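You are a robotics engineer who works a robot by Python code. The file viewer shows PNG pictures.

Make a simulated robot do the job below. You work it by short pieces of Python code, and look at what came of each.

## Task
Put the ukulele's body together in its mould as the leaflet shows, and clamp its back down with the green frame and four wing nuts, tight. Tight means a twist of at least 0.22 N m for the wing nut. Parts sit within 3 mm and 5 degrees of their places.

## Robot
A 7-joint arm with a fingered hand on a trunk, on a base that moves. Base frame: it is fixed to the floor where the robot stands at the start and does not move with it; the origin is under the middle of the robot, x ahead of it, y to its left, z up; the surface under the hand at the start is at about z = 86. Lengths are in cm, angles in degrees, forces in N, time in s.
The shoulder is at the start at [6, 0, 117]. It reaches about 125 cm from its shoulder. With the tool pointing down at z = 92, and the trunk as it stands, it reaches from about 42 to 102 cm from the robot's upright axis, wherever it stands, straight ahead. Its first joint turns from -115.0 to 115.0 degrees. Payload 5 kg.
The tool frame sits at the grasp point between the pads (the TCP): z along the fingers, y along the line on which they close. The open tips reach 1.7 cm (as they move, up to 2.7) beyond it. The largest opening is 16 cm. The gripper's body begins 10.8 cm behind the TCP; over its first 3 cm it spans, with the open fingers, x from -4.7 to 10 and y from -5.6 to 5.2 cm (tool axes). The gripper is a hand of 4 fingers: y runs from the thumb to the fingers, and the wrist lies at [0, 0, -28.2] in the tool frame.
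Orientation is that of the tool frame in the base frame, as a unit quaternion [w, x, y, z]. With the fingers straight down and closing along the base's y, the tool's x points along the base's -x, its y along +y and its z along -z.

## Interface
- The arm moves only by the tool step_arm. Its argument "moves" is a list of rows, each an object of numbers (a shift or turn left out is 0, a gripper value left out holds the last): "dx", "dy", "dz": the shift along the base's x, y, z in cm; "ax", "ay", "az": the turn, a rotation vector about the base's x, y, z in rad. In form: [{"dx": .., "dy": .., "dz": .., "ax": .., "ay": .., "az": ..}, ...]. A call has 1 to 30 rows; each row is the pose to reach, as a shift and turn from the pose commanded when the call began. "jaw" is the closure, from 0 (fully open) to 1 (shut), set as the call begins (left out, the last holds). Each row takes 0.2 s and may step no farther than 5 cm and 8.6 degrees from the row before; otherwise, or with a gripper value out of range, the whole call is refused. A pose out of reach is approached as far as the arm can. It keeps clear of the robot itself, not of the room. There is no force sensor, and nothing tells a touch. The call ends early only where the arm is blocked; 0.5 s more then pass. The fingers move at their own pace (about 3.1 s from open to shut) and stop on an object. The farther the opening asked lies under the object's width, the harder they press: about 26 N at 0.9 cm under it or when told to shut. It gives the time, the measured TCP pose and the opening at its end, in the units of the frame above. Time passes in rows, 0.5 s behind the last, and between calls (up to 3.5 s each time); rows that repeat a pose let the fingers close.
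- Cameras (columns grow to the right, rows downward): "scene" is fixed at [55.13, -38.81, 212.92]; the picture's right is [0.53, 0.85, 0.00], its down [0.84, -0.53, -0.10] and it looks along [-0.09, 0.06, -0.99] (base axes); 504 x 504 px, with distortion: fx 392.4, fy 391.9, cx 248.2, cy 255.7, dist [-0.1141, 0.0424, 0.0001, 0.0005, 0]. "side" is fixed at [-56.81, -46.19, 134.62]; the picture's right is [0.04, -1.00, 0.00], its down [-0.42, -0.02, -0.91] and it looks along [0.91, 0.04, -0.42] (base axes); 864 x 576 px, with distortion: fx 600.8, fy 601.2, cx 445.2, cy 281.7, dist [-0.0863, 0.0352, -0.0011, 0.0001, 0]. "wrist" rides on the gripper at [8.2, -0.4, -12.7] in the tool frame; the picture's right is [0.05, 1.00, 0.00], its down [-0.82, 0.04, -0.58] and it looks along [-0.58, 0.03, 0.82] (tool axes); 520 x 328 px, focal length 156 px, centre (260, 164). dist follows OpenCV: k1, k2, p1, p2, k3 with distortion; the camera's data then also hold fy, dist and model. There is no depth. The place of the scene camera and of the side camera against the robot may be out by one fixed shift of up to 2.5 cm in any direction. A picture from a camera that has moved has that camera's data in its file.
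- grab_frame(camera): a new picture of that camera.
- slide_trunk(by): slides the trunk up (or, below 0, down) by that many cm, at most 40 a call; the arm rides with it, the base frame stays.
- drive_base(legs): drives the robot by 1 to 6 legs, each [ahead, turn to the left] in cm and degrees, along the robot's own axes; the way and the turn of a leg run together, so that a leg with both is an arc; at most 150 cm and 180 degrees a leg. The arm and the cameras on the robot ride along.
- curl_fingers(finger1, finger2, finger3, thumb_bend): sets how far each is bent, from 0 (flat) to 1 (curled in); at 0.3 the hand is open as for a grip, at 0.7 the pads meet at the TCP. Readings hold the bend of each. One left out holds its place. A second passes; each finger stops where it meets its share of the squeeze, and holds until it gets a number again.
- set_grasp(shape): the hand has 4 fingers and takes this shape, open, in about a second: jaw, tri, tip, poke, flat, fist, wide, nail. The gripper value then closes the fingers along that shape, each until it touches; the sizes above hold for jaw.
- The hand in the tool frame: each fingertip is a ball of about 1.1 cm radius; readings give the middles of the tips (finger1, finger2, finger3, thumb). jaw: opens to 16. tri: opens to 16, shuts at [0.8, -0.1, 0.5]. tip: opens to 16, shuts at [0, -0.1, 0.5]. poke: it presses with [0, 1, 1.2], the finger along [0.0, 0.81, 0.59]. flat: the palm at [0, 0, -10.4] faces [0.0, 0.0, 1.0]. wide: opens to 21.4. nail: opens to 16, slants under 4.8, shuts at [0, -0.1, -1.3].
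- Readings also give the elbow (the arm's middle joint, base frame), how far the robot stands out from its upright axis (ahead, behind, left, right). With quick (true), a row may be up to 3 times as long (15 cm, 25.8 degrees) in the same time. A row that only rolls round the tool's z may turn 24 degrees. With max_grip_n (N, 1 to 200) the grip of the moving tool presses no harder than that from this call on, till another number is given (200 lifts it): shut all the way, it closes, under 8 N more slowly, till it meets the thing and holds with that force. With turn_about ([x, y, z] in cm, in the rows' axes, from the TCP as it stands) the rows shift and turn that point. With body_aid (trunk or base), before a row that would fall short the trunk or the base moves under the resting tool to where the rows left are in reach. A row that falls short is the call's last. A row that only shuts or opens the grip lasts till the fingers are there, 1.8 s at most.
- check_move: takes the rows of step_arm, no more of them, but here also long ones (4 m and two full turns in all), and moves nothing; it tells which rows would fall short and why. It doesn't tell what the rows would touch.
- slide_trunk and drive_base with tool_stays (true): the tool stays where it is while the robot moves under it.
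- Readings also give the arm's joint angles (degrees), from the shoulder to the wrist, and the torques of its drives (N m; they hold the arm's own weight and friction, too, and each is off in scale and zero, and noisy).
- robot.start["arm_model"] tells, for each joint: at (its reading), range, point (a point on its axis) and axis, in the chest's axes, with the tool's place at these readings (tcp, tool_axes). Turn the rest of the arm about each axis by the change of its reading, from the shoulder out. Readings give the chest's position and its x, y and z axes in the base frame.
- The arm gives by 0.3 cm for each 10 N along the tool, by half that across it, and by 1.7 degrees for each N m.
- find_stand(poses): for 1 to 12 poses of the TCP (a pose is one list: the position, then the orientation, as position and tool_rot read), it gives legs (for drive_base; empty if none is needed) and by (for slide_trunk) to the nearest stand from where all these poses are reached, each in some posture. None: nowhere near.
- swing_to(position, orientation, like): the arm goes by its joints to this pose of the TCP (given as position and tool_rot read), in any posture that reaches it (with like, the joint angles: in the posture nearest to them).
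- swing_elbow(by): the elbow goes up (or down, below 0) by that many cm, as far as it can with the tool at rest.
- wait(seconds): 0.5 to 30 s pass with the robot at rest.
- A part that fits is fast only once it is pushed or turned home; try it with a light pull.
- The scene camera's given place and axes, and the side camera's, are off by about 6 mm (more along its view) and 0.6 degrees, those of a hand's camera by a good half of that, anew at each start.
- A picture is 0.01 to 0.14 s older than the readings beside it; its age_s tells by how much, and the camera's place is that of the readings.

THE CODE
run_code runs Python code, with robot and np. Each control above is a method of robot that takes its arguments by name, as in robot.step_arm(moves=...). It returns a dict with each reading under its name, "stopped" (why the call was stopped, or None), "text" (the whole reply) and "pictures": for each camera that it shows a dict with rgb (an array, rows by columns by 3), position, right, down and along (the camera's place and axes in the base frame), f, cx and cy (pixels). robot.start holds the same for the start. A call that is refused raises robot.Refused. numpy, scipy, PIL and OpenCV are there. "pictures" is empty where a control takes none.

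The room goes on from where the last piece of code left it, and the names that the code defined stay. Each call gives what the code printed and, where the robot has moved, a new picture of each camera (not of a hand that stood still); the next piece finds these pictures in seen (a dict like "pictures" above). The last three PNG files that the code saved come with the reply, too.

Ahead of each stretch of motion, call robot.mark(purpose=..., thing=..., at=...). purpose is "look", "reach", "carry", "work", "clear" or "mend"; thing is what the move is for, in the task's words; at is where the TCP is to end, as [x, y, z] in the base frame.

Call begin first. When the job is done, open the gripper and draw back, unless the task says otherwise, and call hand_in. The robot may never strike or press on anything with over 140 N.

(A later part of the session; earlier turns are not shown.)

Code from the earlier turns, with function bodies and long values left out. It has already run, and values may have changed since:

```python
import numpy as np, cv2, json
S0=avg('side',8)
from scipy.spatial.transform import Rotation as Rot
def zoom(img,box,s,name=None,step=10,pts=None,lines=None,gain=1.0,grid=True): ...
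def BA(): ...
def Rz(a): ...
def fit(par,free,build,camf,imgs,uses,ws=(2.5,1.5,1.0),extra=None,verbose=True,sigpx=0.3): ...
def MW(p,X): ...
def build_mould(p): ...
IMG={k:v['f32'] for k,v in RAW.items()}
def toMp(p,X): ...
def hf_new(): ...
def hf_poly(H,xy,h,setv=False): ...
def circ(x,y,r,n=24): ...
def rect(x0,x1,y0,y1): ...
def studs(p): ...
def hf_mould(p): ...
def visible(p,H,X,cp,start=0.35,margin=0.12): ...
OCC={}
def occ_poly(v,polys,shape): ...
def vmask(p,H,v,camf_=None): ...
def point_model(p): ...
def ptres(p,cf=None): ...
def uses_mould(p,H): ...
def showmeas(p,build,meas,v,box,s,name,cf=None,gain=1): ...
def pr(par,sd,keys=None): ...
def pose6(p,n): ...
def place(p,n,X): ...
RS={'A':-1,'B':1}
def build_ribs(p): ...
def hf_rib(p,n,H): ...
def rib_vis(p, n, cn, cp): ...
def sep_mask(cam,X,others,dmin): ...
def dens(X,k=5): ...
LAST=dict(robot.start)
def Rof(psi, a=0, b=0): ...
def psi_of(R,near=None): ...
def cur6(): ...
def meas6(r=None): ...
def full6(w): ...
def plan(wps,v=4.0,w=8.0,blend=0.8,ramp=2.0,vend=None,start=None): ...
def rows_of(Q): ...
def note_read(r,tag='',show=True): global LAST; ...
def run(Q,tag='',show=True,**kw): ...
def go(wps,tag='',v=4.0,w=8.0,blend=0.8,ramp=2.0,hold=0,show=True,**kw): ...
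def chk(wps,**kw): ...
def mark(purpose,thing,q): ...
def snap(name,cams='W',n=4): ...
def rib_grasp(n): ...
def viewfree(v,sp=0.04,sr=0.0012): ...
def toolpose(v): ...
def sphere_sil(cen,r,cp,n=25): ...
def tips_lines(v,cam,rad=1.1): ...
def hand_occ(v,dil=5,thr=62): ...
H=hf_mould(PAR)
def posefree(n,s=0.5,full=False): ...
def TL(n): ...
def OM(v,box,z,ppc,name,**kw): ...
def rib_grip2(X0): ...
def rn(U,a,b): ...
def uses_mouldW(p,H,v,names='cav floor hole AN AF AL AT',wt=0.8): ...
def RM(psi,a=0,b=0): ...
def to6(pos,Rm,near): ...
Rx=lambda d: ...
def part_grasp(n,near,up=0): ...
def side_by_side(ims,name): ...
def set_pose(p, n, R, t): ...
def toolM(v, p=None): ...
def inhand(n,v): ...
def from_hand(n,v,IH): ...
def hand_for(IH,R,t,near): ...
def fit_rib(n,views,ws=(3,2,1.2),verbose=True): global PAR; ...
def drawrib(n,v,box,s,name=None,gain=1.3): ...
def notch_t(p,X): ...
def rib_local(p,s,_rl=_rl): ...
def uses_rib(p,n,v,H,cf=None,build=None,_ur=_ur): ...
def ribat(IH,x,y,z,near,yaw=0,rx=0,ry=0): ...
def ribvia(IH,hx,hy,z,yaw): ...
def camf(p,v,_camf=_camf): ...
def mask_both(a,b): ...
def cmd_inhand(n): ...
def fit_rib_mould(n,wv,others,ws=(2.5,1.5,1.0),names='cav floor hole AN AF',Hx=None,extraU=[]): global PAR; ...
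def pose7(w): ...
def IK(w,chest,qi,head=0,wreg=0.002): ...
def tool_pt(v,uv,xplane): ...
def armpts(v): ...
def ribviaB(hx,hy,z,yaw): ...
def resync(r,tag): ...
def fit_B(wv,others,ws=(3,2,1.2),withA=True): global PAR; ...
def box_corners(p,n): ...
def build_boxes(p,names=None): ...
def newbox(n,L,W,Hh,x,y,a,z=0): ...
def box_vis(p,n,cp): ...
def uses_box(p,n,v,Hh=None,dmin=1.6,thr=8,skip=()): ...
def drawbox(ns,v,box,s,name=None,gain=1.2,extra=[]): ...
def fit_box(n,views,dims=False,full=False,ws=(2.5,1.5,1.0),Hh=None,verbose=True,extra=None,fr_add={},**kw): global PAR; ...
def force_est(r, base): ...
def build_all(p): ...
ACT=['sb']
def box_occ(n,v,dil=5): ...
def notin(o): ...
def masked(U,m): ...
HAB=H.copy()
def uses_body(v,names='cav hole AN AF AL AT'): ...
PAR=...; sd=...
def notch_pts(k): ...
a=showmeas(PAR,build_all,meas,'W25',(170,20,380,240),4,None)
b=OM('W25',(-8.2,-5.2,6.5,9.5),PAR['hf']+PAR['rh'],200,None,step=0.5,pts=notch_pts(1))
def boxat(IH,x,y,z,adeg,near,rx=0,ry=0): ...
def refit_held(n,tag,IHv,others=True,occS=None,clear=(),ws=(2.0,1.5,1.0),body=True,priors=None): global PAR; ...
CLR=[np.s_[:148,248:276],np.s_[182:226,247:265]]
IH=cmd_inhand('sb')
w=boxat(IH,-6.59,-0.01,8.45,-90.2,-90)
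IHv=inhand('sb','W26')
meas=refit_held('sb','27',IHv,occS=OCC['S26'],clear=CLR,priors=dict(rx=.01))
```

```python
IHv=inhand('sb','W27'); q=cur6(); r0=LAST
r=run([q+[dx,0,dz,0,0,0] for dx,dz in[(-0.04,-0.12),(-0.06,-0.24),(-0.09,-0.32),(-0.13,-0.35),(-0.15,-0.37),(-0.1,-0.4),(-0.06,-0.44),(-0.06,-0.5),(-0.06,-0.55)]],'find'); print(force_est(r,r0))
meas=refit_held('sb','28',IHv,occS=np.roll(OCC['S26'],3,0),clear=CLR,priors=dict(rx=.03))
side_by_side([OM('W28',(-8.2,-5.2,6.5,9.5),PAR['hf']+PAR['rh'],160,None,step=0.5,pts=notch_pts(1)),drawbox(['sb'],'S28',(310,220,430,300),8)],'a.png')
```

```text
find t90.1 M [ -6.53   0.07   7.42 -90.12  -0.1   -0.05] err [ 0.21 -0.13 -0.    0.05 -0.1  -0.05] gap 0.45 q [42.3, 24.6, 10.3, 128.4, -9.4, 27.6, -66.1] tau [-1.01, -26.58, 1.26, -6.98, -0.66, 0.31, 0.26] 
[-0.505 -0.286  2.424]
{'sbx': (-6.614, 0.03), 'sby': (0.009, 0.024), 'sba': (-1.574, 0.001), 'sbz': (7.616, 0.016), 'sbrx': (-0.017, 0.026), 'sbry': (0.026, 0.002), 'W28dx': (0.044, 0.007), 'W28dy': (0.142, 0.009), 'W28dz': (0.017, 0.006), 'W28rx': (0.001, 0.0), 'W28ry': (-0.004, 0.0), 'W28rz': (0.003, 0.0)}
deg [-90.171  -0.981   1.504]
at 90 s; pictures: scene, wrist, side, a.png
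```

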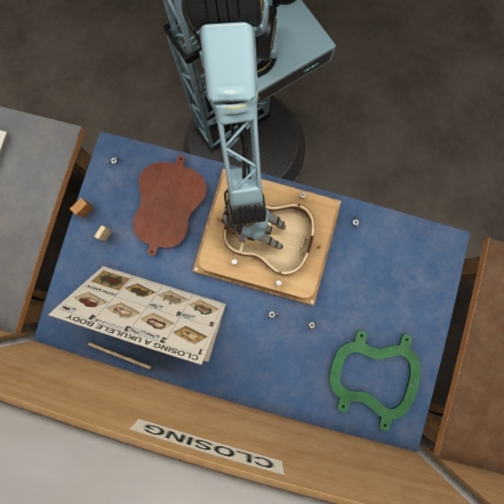

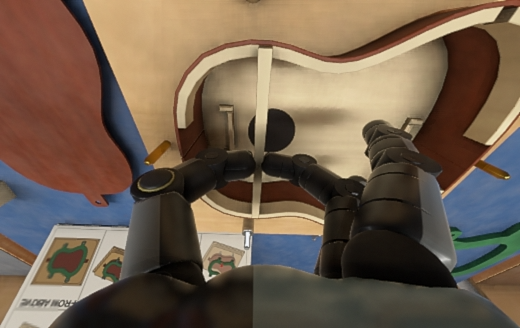

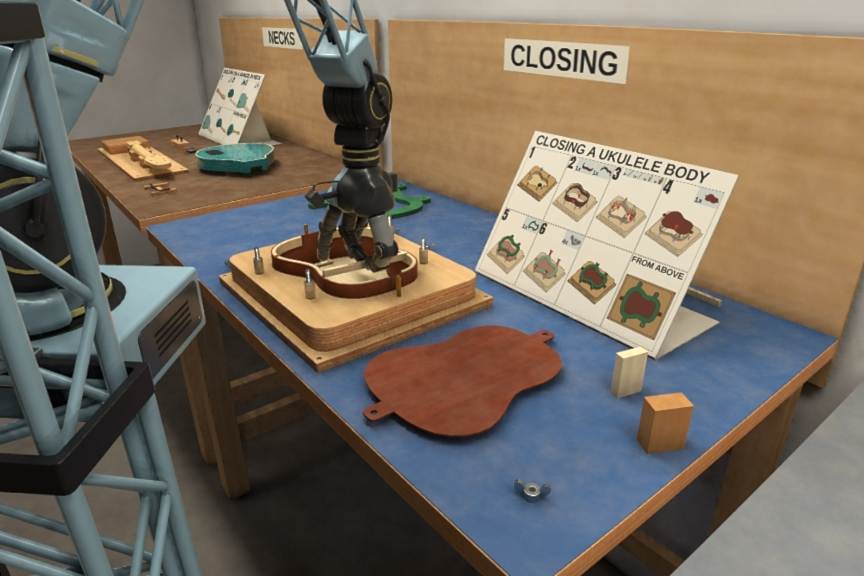

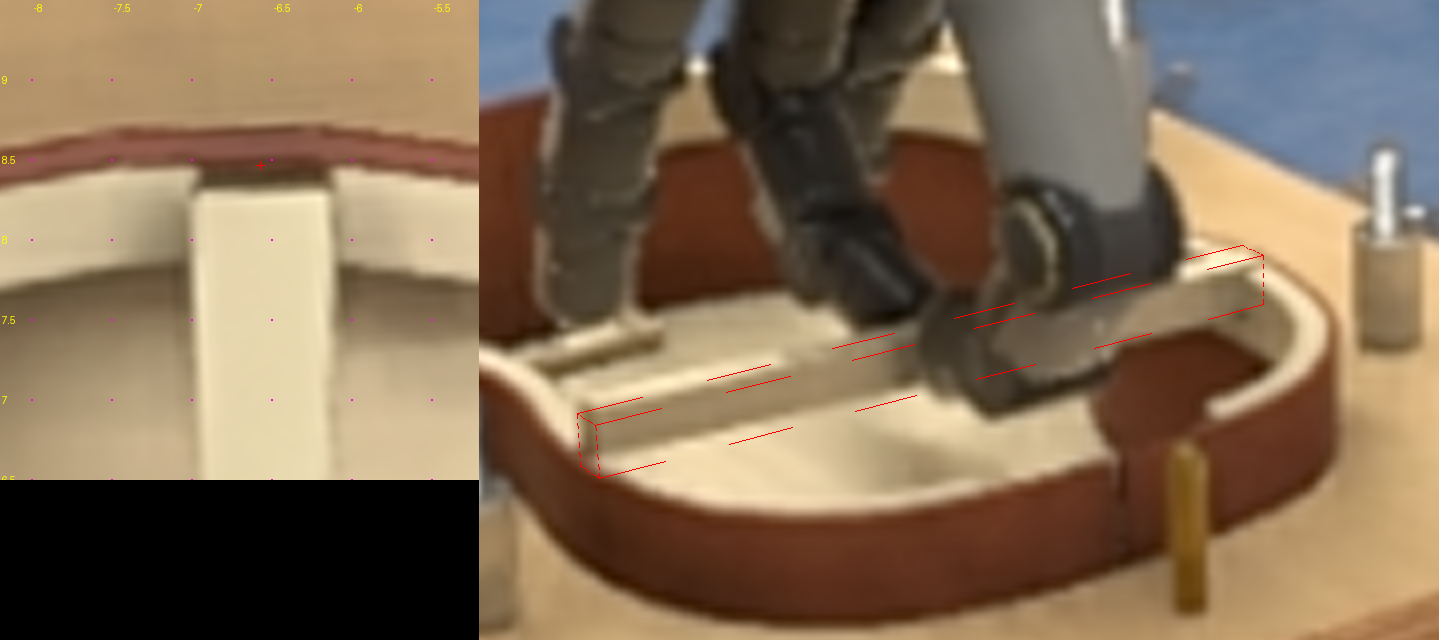

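```python
PAR.update(sbz=7.85,sbry=0.052,sbrx=0.0)
for w in(1.5,1.0):
    U=uses_box(PAR,'sb','W28',dmin=1.3,thr=6)+uses_box(PAR,'sb','S28',HAB,dmin=1.8)
    fr=posefree('sb',0.5,True); fr['sbrx']=(0.0,0.03)
    PAR,sd,meas=fit(PAR,fr,build_all,camf,IMG,U,ws=(w,),verbose=False)
pr(PAR,sd); print(toMp(PAR,place(PAR,'sb',box_corners(PAR,'sb'))), toMp(PAR,camf(PAR,'W28').p))
side_by_side([zoom(IMG['W28'],(250,36,280,66),20,gain=1.0),drawbox(['sb'],'S28',(312,255,352,290),17),zoom(IMG['S28'],(312,255,352,290),17)],'a.png')
```

```text
{'sbx': (-6.575, 0.023), 'sby': (0.051, 0.02), 'sba': (-1.573, 0.001), 'sbz': (7.765, 0.01), 'sbrx': (0.02, 0.019), 'sbry': (0.06, 0.002)}
[[-6.959  8.377  8.261]
 [-6.991 -8.272  7.253]
 [-6.159  8.375  8.277]
 [-6.191 -8.275  7.269]
 [-6.983  8.307  9.429]
 [-7.015 -8.343  8.421]
 [-6.183  8.304  9.445]
 [-6.215 -8.345  8.437]] [-6.888  8.087 20.106]
at 90 s; pictures: a.png
```

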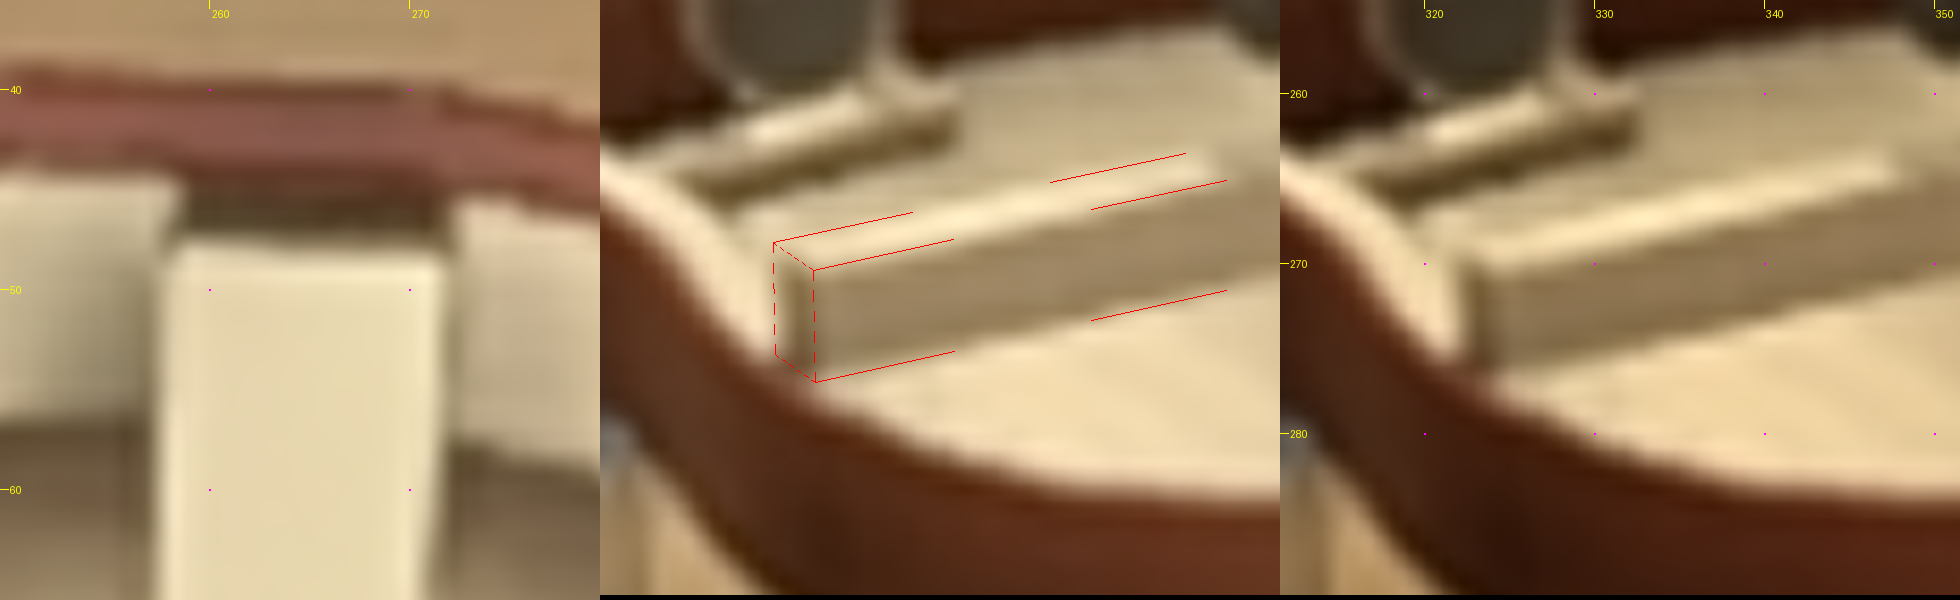

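```python
IHv=inhand('sb','W28'); q=cur6()
r=run([q+[dx,dy,dz,da,0,0] for dx,dy,dz,da in[(0.04,-0.03,0,-0.1),(0.08,-0.05,-0.02,-0.25),(0.12,-0.06,-0.06,-0.4),(0.12,-0.06,-0.12,-0.4),(0.09,-0.05,-0.2,-0.3),(0.07,-0.04,-0.28,-0.2)]],'find2'); print(force_est(r,r0))
snap('29','WS')
side_by_side([zoom(IMG['W29'],(245,30,285,70),14),zoom(IMG['S29'],(312,235,422,290),10)],'a.png')
```

```text
find2 t91.4 M [ -6.55  -0.09   7.25 -90.58  -0.21  -0.09] err [ 0.12 -0.25  0.11 -0.21 -0.21 -0.09] gap 0.45 q [42.1, 24.9, 10.1, 128.3, -9.4, 27.4, -65.6] tau [-0.41, -27.0, 1.4, -7.52, -0.63, 0.2, 0.16] 
[-0.696  0.266  1.656]
at 91 s; pictures: scene, wrist, side, a.png
```

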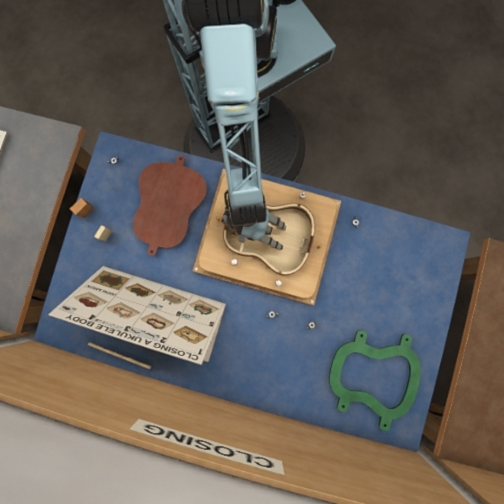

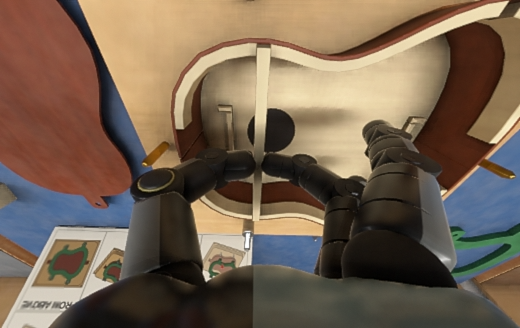

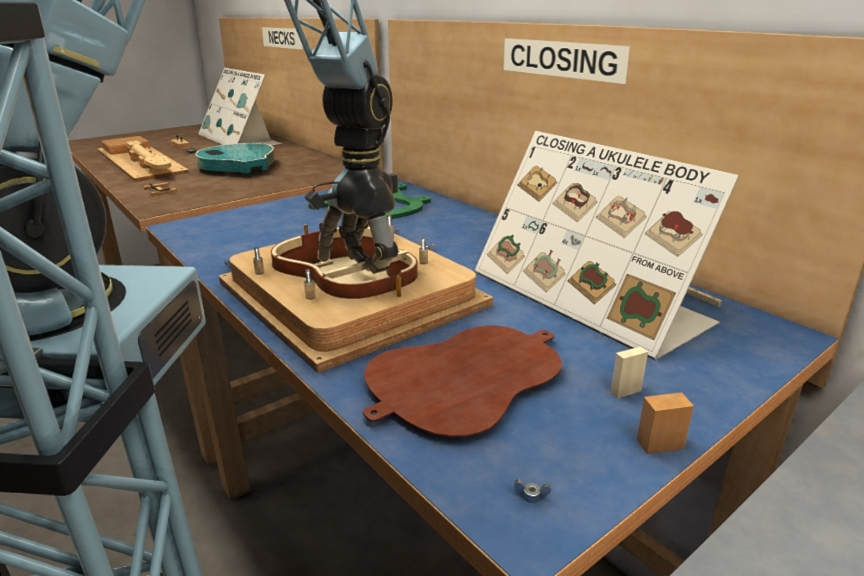

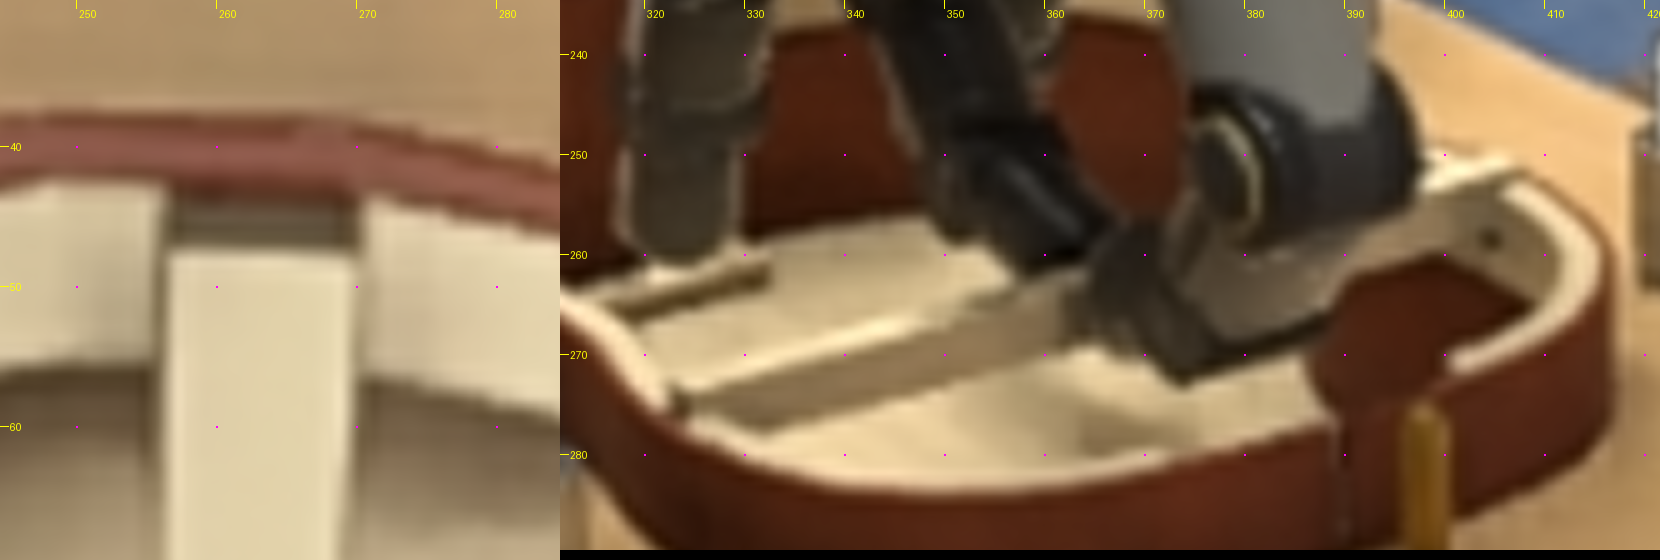

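```python
q=cur6()
mark('work','short brace',q+[0,0,-0.5,0,0,0])
r=go([q+[-0.02,0.02,-0.55,0.1,0,0]],'home',v=0.2,ramp=1); print(force_est(r,r0))
snap('30','S',3)
q=cur6(); mark('clear','short brace',q+[0,0,7,0,0,0])
run([q+[0,0,0.08,0,0,0]]*4,'open',jaw=0.86)
go([q+[0,0,7,0,0,0]],'up',v=2)
snap('31','WSC')
side_by_side([zoom(IMG['S30'],(312,235,422,290),7),zoom(IMG['S31'],(312,235,422,290),7)],'a.png')
```

```text
home t92.5 M [ -6.53   0.01   6.82 -90.07  -0.15   0.06] err [ 0.16 -0.17  0.23  0.2  -0.15  0.06] gap 0.47 q [42.0, 25.4, 10.1, 128.4, -9.7, 26.8, -65.7] tau [-0.96, -26.63, 1.92, -7.82, -0.58, 0.26, 0.01] 
[-1.127 -0.544  1.578]
open t94.6 M [ -6.54   0.     6.82 -90.07  -0.15   0.06] err [ 0.15 -0.18  0.15  0.2  -0.15  0.06] gap 2.32 q [42.0, 25.4, 10.1, 128.4, -9.7, 26.8, -65.8] tau [-0.5, -28.17, 2.27, -7.34, -0.61, 0.37, 0.1] 
up t96.3 M [ -6.47   0.15  13.8  -90.07  -0.15   0.06] err [ 0.22 -0.02  0.21  0.2  -0.15  0.06] gap 2.32 q [44.1, 18.1, 12.3, 127.0, -6.7, 35.3, -68.5] tau [-0.87, -23.43, 1.28, -9.23, -0.67, 0.3, 0.22]
at 96 s; pictures: scene, wrist, side, a.png
```

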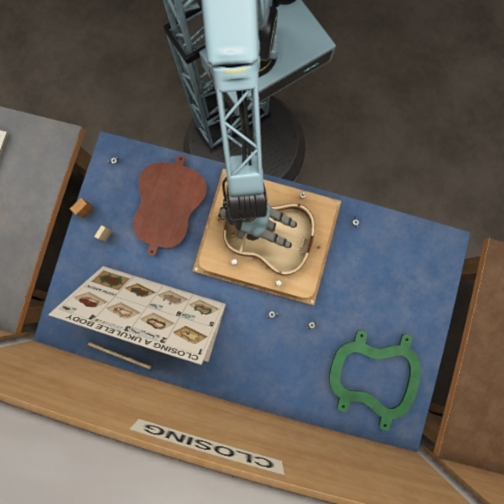

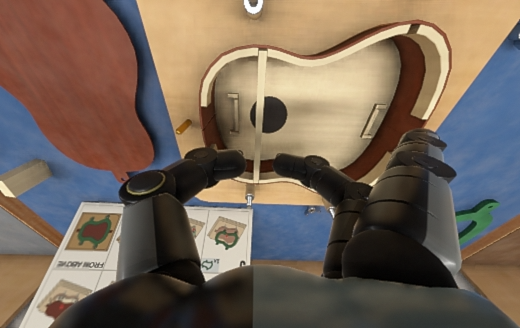

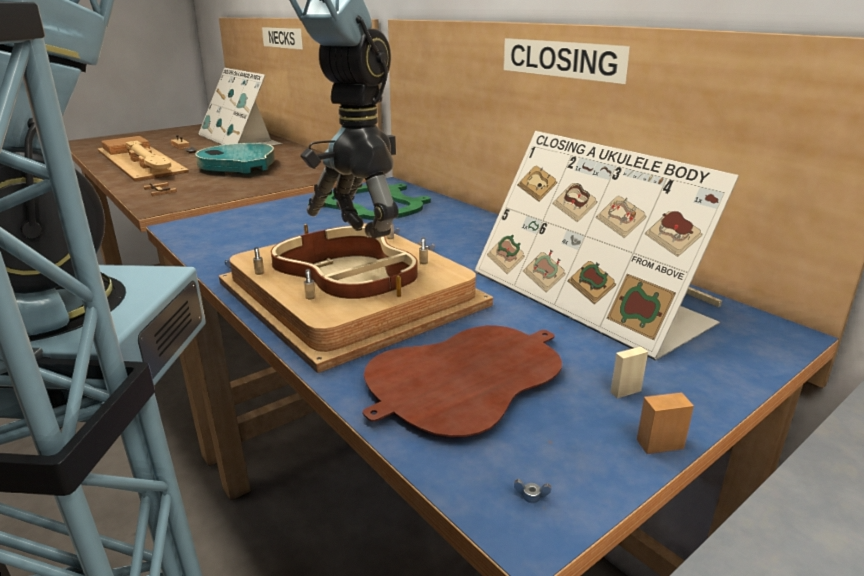

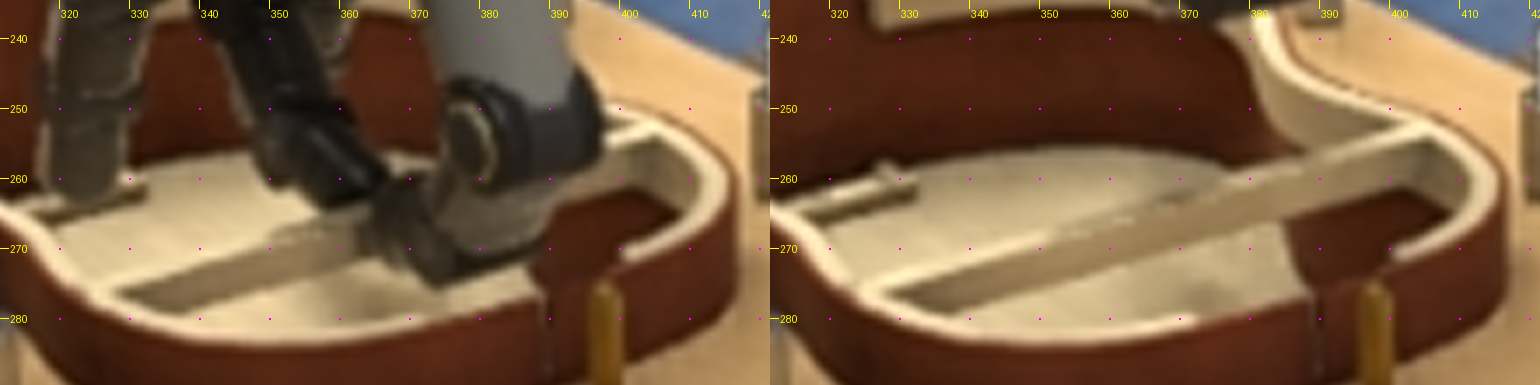

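```python
PAR.update(sbx=-6.59,sby=0,sbz=7.07,sbrx=0,sbry=0,sba=np.radians(-90.2))
def block_grasp(n,off,dep,near):
    # block frame: x along its width, tool y along it; TCP shifted by off toward the camera side
    R,t=pose6(PAR,n); ps=np.degrees(PAR[n+'a'])-90; ps+=180*np.round((near-ps)/180); Rt=RM(ps)
    return np.r_[t[:2]+off*Rt[:2,0]+0.08*Rt[:2,1],PAR[n+'H']-dep+0.5,ps,0,0]
g=block_grasp('nb',0.45,0.7,-208); print(g)
mark('reach','neck block',g)
r=robot.curl_fingers(finger1=0.5,finger2=0.52,finger3=0.35,thumb_bend=0.525); note_read(r,'curl'); print(r['fingertips'],r['bend'],r['shape'])
q=cur6(); h=g+[0,0,3.8,0,0,0]
wps=[[-20,-1,15,-115],[h[0]+4,h[1]+1,13,h[3]+5],h]
Q=chk(wps,v=4.5); r=run(Q,'overNeck'); print(r['fingertips'])
snap('32','W'); hand_occ('W32'); viewfree('W32')
fit_box('nb',['W32'],dims=True,ws=(3,2,1.2)); print(block_grasp('nb',0.45,0.7,-208))
drawbox(['nb','tb'],'W32',(130,0,420,240),3.5,'a.png',extra=tips_lines('W32',camf(PAR,'W32')))
```

```text
[ -60.038   -8.022    6.264 -208.698    0.       0.   ]
curl t97.5 M [ -6.47   0.13  13.77 -90.07  -0.15   0.06] err [ 0.22 -0.05  0.18  0.2  -0.15  0.06] gap 13.16 q [44.0, 18.1, 12.3, 127.0, -6.7, 35.3, -68.4] tau [-1.05, -25.32, 1.43, -9.02, -0.6, 0.33, 0.17] 
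[[2.97, 11.03, -0.35], [-0.01, 2.54, -0.92], [-3.08, 11.38, -0.54], [-0.04, -3.32, -0.79]] [0.13, 0.67, 0.12, 0.52] fingers
18 rows: every row is in reach
overNeck t101.6 M [ -59.84   -8.08   10.33 -208.7    -0.03    0.16] err [ 0.19 -0.06  0.26  0.   -0.03  0.16] gap 12.96 q [70.5, 38.5, -18.9, 98.1, 16.2, 46.0, -19.9] tau [-1.16, -37.89, -2.84, -10.47, -0.68, 0.09, 0.08] 
[[3.02, 10.37, 0.26], [-0.03, 3.82, 0.17], [-3.05, 8.76, 0.49], [-0.02, -3.9, 0.01]]
{'nbx': (-60.485, 0.018), 'nby': (-7.648, 0.011), 'nba': (1.064, 0.005), 'nbL': (4.936, 0.016), 'nbW': (2.819, 0.023), 'nbH': (6.432, 0.04)}
[ -60.13    -7.936    6.232 -209.023    0.       0.   ]
at 102 s; pictures: scene, wrist, side, a.png
```

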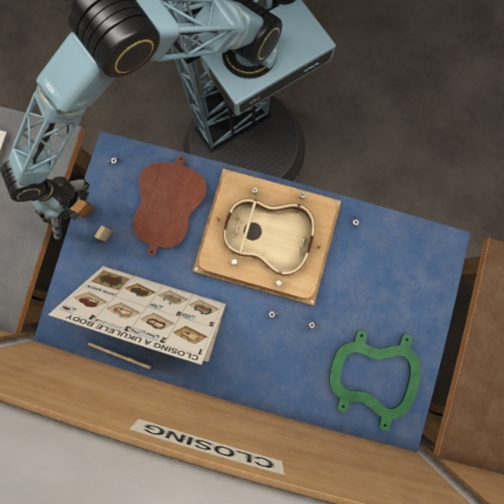

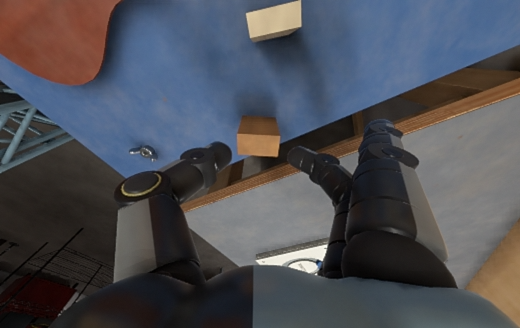

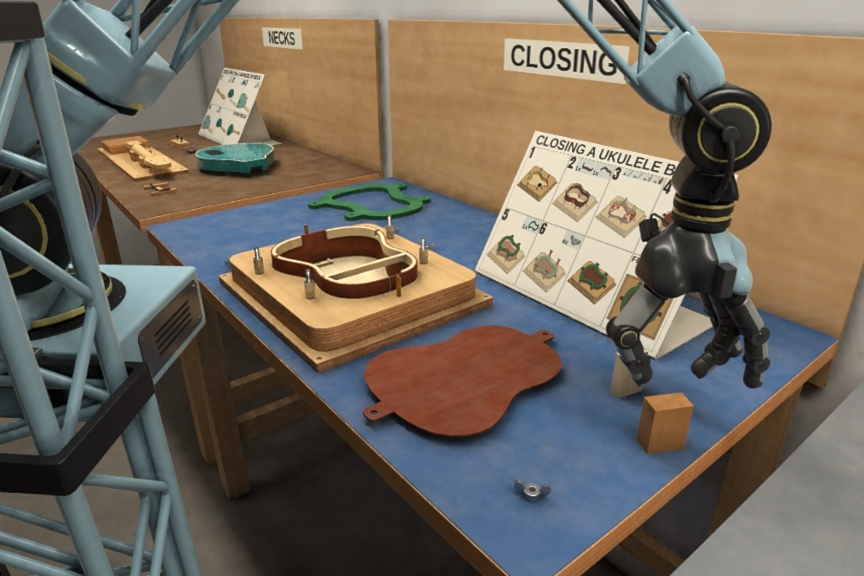

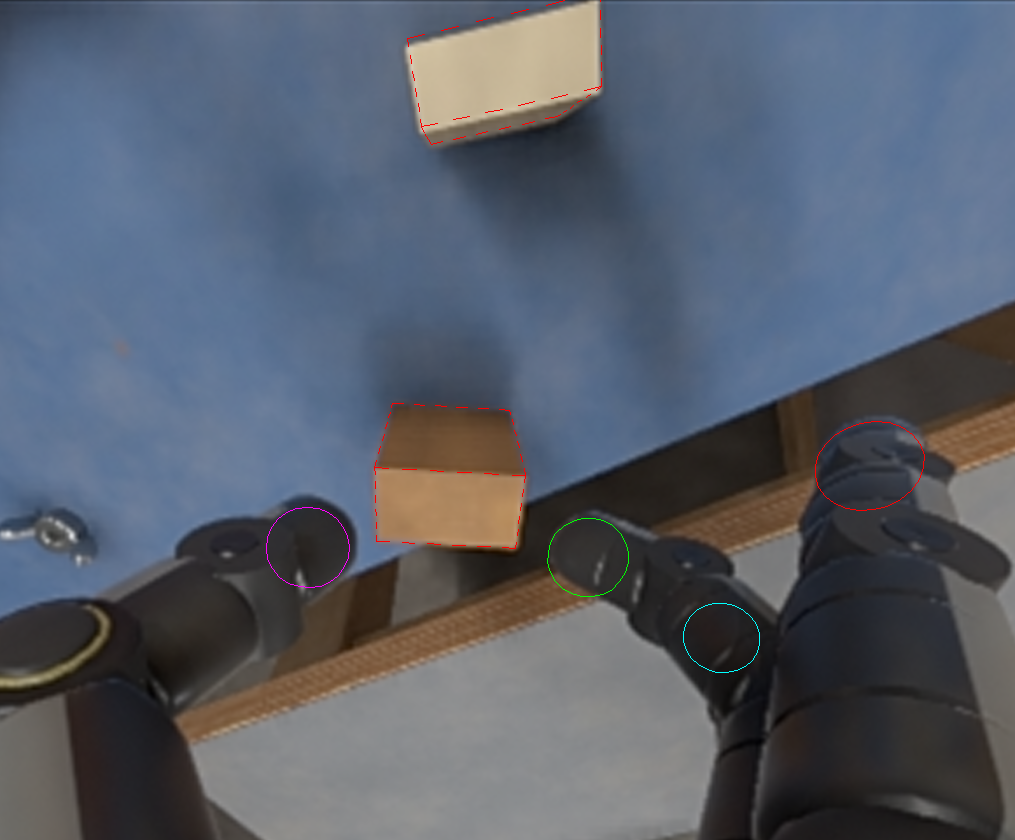

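```python
g=block_grasp('nb',0.45,0.7,-208); off=np.array([-0.12,0.06,-0.15,0,0,0])
r=go([g+off+[0,0,2.6,0,0,0]],'near',v=1,max_grip_n=12); print(r['fingertips'],r['bend'],r['shape'])
r=robot.curl_fingers(finger1=0.5,finger2=0.52,finger3=0.35,thumb_bend=0.525); note_read(r,'curl'); print(r['fingertips'],r['bend'],r['shape']); print(r['text'][:200])
```

```text
near t102.9 M [ -60.2    -8.03    8.67 -209.04   -0.09    0.07] err [ 0.05 -0.16 -0.01 -0.01 -0.09  0.07] gap 13.64 q [70.9, 39.6, -18.6, 98.4, 16.8, 44.6, -20.1] tau [-0.91, -38.99, -2.75, -9.99, -0.79, 0.19, 0.24] 
[[3.02, 10.37, 0.26], [-0.01, 4.5, 0.57], [-3.0, 8.04, 0.58], [0.03, -4.58, 0.35]] [0.19, 0.53, 0.35, 0.52] fingers
curl t104.2 M [ -60.21   -8.03    8.69 -209.04   -0.03    0.16] err [ 0.04 -0.15  0.01 -0.01 -0.03  0.16] gap 13.54 q [70.9, 39.6, -18.6, 98.4, 16.7, 44.6, -20.1] tau [-0.45, -38.06, -2.8, -10.22, -0.7, 0.27, 0.25] 
[[3.02, 10.25, 0.21], [0.04, 4.6, 0.62], [-3.0, 8.04, 0.58], [0.03, -4.58, 0.35]] [0.21, 0.52, 0.35, 0.52] fingers
t: 104.2
position: [2.59, -68.89, 94.75]
tool_rot: [0.001, 0.994, 0.109, -0.001]
finger_gap: 13.54
shape: fingers
bend: [0.21, 0.52, 0.35, 0.52]
fingertips: [[3.02, 10.25, 0.21], [0.04, 4.6, 0.62], [-
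at 104 s; pictures: scene, wrist, side
```

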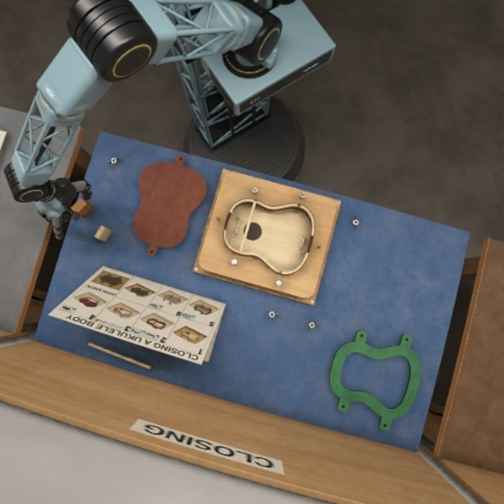

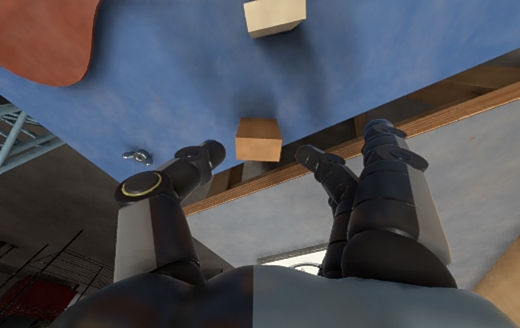

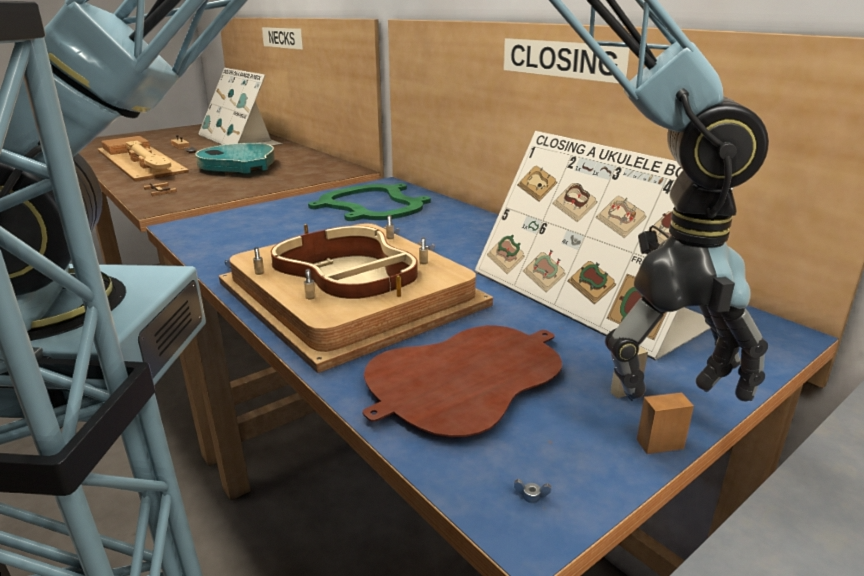

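```python
off=np.array([-0.05,0.12,0.0,0,0,0])
r=go([g+off],'downNeck',v=1); print(r['fingertips'],r['bend'])
if r['bend'][0]<0.45:
    r=robot.curl_fingers(finger1=0.5); note_read(r,'curl'); print(r['fingertips'],r['bend'])
```

```text
downNeck t105.7 M [ -60.13   -7.91    6.2  -209.04   -0.03    0.16] err [ 0.05 -0.09 -0.03 -0.01 -0.03  0.16] gap 12.13 q [71.4, 41.4, -17.9, 98.8, 17.5, 42.4, -20.7] tau [-0.6, -38.4, -2.8, -10.76, -0.59, 0.23, 0.22] 
[[3.0, 8.6, 0.86], [0.04, 4.6, 0.62], [-3.0, 8.04, 0.58], [0.03, -4.58, 0.35]] [0.32, 0.52, 0.35, 0.51]
curl t107.0 M [ -60.12   -7.92    6.22 -209.04   -0.03    0.16] err [ 0.06 -0.1  -0.01 -0.01 -0.03  0.16] gap 11.27 q [71.4, 41.4, -17.9, 98.8, 17.5, 42.4, -20.7] tau [-1.15, -38.02, -2.78, -9.38, -0.57, 0.33, 0.27] 
[[3.02, 7.68, 1.06], [0.04, 4.6, 0.62], [-3.0, 8.04, 0.58], [-0.01, -4.65, 0.28]] [0.36, 0.52, 0.35, 0.51]
at 107 s; pictures: scene, wrist, side
```

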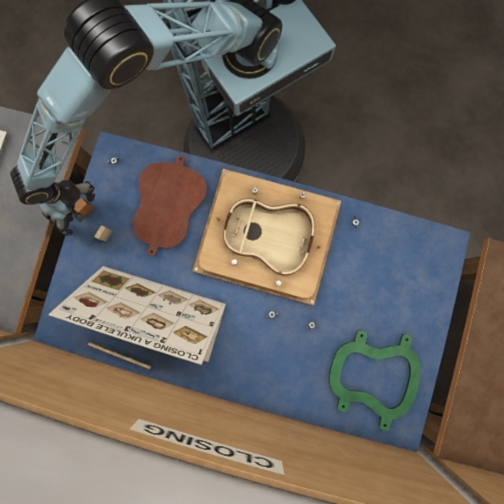

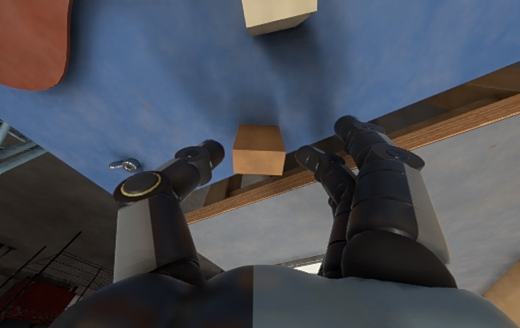

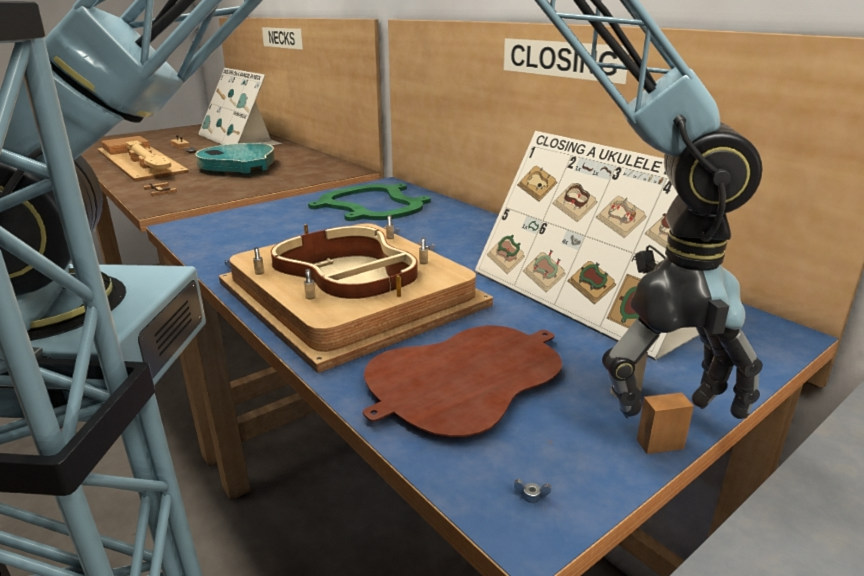

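```python
r=robot.curl_fingers(finger2=0.7,thumb_bend=0.7); note_read(r,'pinch'); print(r['fingertips'],r['bend'])
r=robot.wait(seconds=1.5); note_read(r,'wait'); print(r['fingertips'],r['bend'])
snap('33','W',2)
zoom(IMG['W33'],(170,90,370,200),4,'a.png',lines=tips_lines('W33',camf(PAR,'W33')),gain=1.5)
```

```text
pinch t108.3 M [ -60.07   -8.05    6.41 -209.04   -0.03    0.16] err [ 0.11 -0.23  0.18 -0.01 -0.03  0.16] gap 8.39 q [71.4, 41.4, -17.9, 98.8, 17.5, 42.4, -20.7] tau [-0.93, -37.98, -3.35, -9.92, -0.58, 0.17, 0.14] 
[[3.02, 6.26, 1.01], [0.04, 3.79, 1.0], [-3.0, 8.04, 0.58], [-0.01, -3.11, 0.69]] [0.43, 0.55, 0.35, 0.64]
wait t109.8 M [ -60.05   -8.03    6.45 -209.04   -0.03    0.16] err [ 0.13 -0.22  0.22 -0.01 -0.03  0.16] gap 7.82 q [71.4, 41.3, -17.9, 98.8, 17.5, 42.4, -20.7] tau [-1.43, -38.0, -2.91, -9.9, -0.46, 0.17, 0.24] 
[[2.94, 5.91, 0.87], [0.01, 3.97, 0.99], [-3.0, 8.04, 0.58], [-0.01, -2.89, 0.74]] [0.45, 0.55, 0.35, 0.65]
at 110 s; pictures: scene, wrist, side, a.png
```

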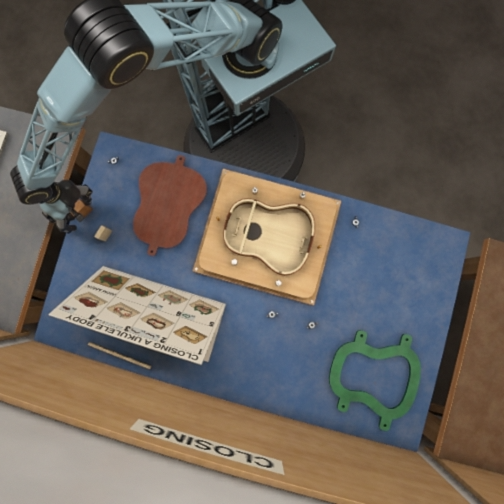

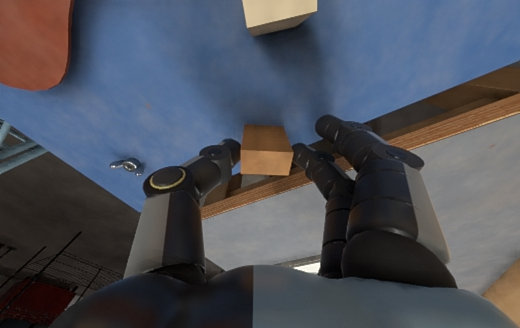

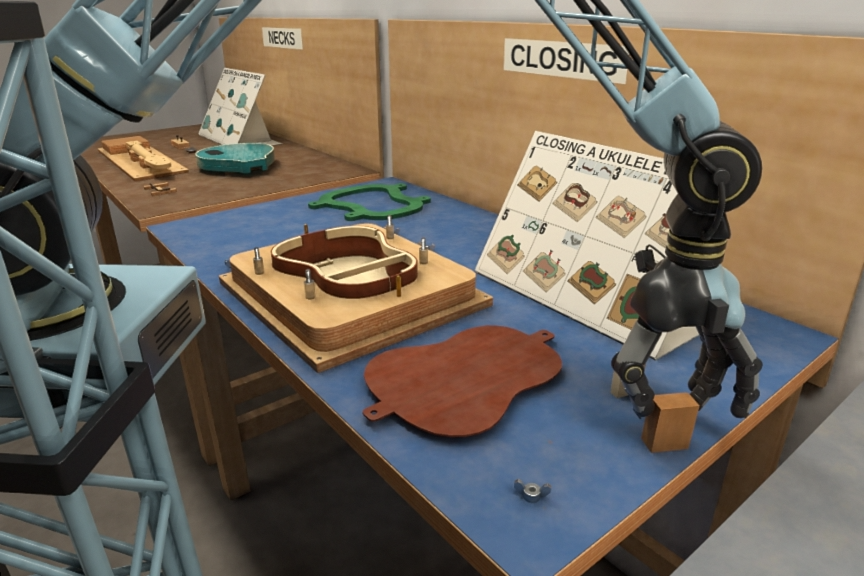

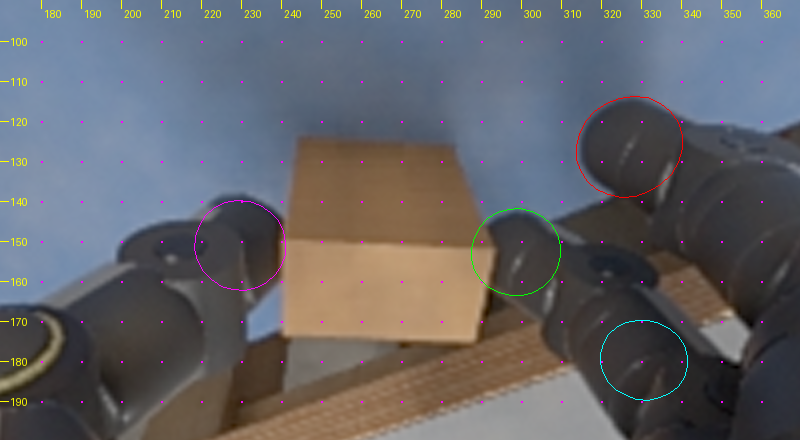

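```python
mark('carry','neck block',[-11.25,0,8.2])
r=go([cur6()+[0,0,2,0,0,0]],'lift',v=0.8,hold=3); print(r['fingertips'],r['bend'])
snap('34','WS'); hand_occ('W34'); hand_occ('W33')
occ_poly('S34',[[(605,290),(660,290),(658,408),(640,412),(610,385)],[(690,290),(770,290),(770,420),(699,405),(690,385)]],S0['rgb'].shape)
PAR.update(nbL=4.95,nbW=2.8,nbH=6.44,nbx=-60.75,nby=-8.2)
fit_box('nb',['W33'],full=True,ws=(4,3,2,1.2)); IHv=inhand('nb','W33'); print(hand_for(IHv,Rz(np.pi/2),np.zeros(3),-180))
from_hand('nb','W34',IHv); fit_box('nb',['W34','S34'],full=True,ws=(4,3,2,1.2)); IHv=inhand('nb','W34'); print(hand_for(IHv,Rz(np.pi/2),np.zeros(3),-180))
side_by_side([drawbox(['nb'],'W34',(210,100,330,200),6),drawbox(['nb'],'S34',(620,360,730,460),6)],'a.png')
```

```text
lift t111.4 M [ -60.06   -8.07    8.29 -209.04   -0.03    0.16] err [ 0.12 -0.25  0.06 -0.01 -0.03  0.16] gap 7.81 q [71.0, 39.9, -18.4, 98.6, 16.9, 44.2, -20.2] tau [-0.84, -38.65, -2.51, -11.33, -0.67, 0.15, 0.21] 
[[2.94, 5.91, 0.87], [0.01, 3.97, 0.99], [-3.0, 8.04, 0.58], [-0.01, -2.89, 0.74]] [0.45, 0.55, 0.35, 0.65]
{'nbx': (-60.965, 0.019), 'nby': (-8.076, 0.016), 'nba': (1.039, 0.006), 'nbz': (0.003, 0.032), 'nbrx': (0.005, 0.003), 'nbry': (-0.032, 0.004)}
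[   0.693    0.707    6.353 -178.566   -1.918   -0.213]
{'nbx': (-60.71, 0.011), 'nby': (-8.189, 0.014), 'nba': (1.026, 0.004), 'nbz': (2.067, 0.008), 'nbrx': (-0.012, 0.002), 'nbry': (-0.038, 0.003)}
[   0.642    0.691    6.31  -177.835   -2.391    0.791]
at 111 s; pictures: scene, wrist, side, a.png
```

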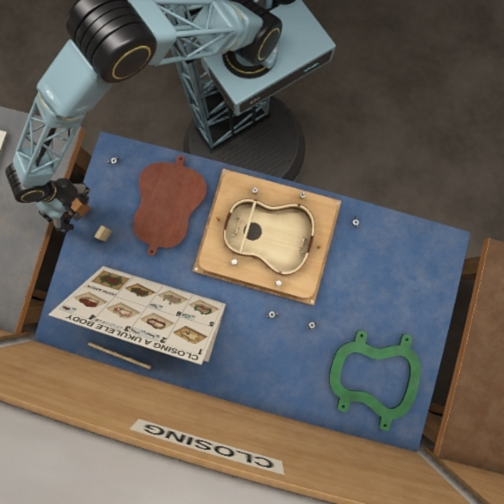

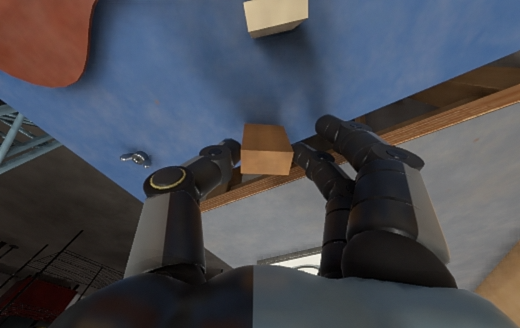

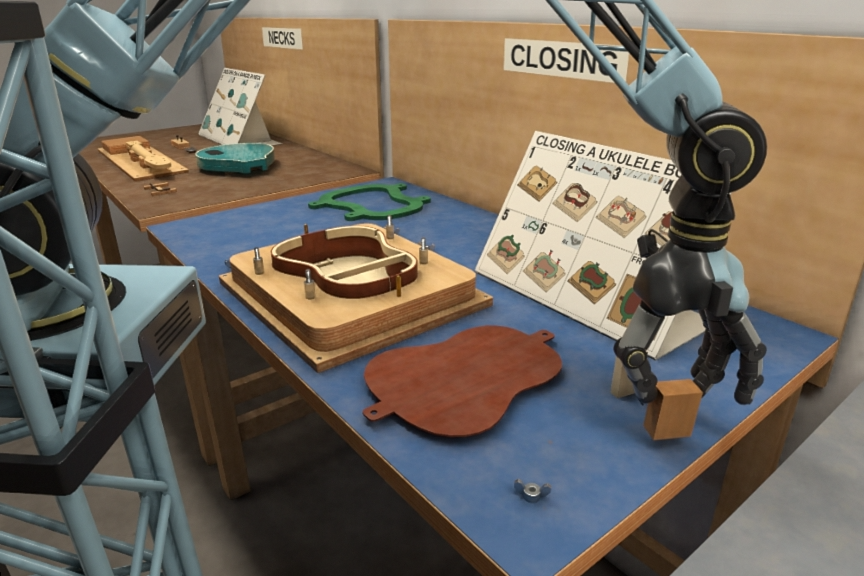

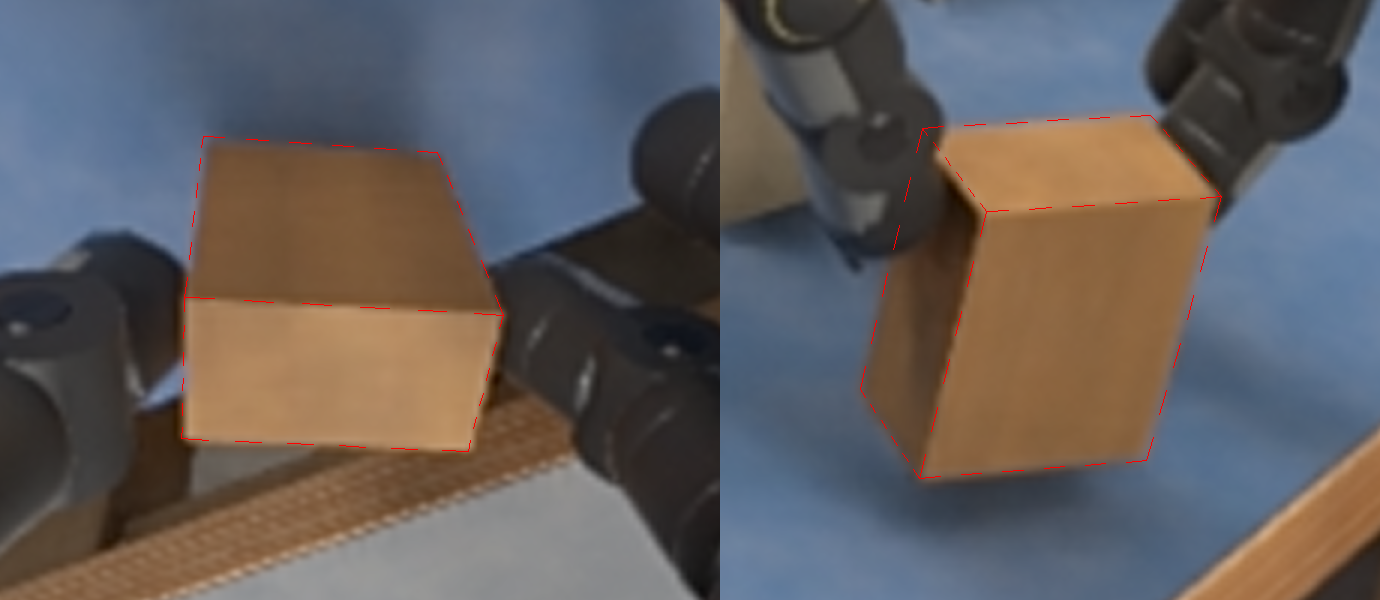

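```python
IH=cmd_inhand('nb'); q=cur6()
w2=boxat(IH,-11.45,0,12,90,-180); w3=boxat(IH,-11.45,0,8.9,90,-180)
wps=[q+[1,0.3,8,1,0,0],[-50,-5,w2[2]+0.5,-203,-1,0],w2+[-4,0,0.5,-2,0,0],w2,w3]
Q=chk(wps,v=4); r=run(np.vstack([Q,Q[-1:],Q[-1:]]),'carryNeck'); print(r['fingertips'])
ACT=['nb']
snap('35','WS'); viewfree('W35'); hand_occ('W35'); from_hand('nb','W35',IHv)
side_by_side([drawbox(['nb'],'W35',(130,60,400,230),3.5),drawbox(['nb'],'S35',(330,190,450,310),5)],'a.png')
```

```text
17 rows: every row is in reach
carryNeck t115.4 M [ -10.92    0.71   15.13 -177.76   -2.2     0.66] err [ 0.19 -0.12  0.09  0.05 -0.   -0.04] gap 7.81 q [30.2, 14.4, -8.1, 130.0, 1.6, 33.7, 6.8] tau [-1.04, -22.88, 0.4, -9.67, -0.62, 0.27, 0.19] 
[[2.94, 5.91, 0.87], [0.01, 3.97, 0.99], [-3.0, 8.04, 0.58], [-0.01, -2.89, 0.74]]
at 115 s; pictures: scene, wrist, side, a.png
```

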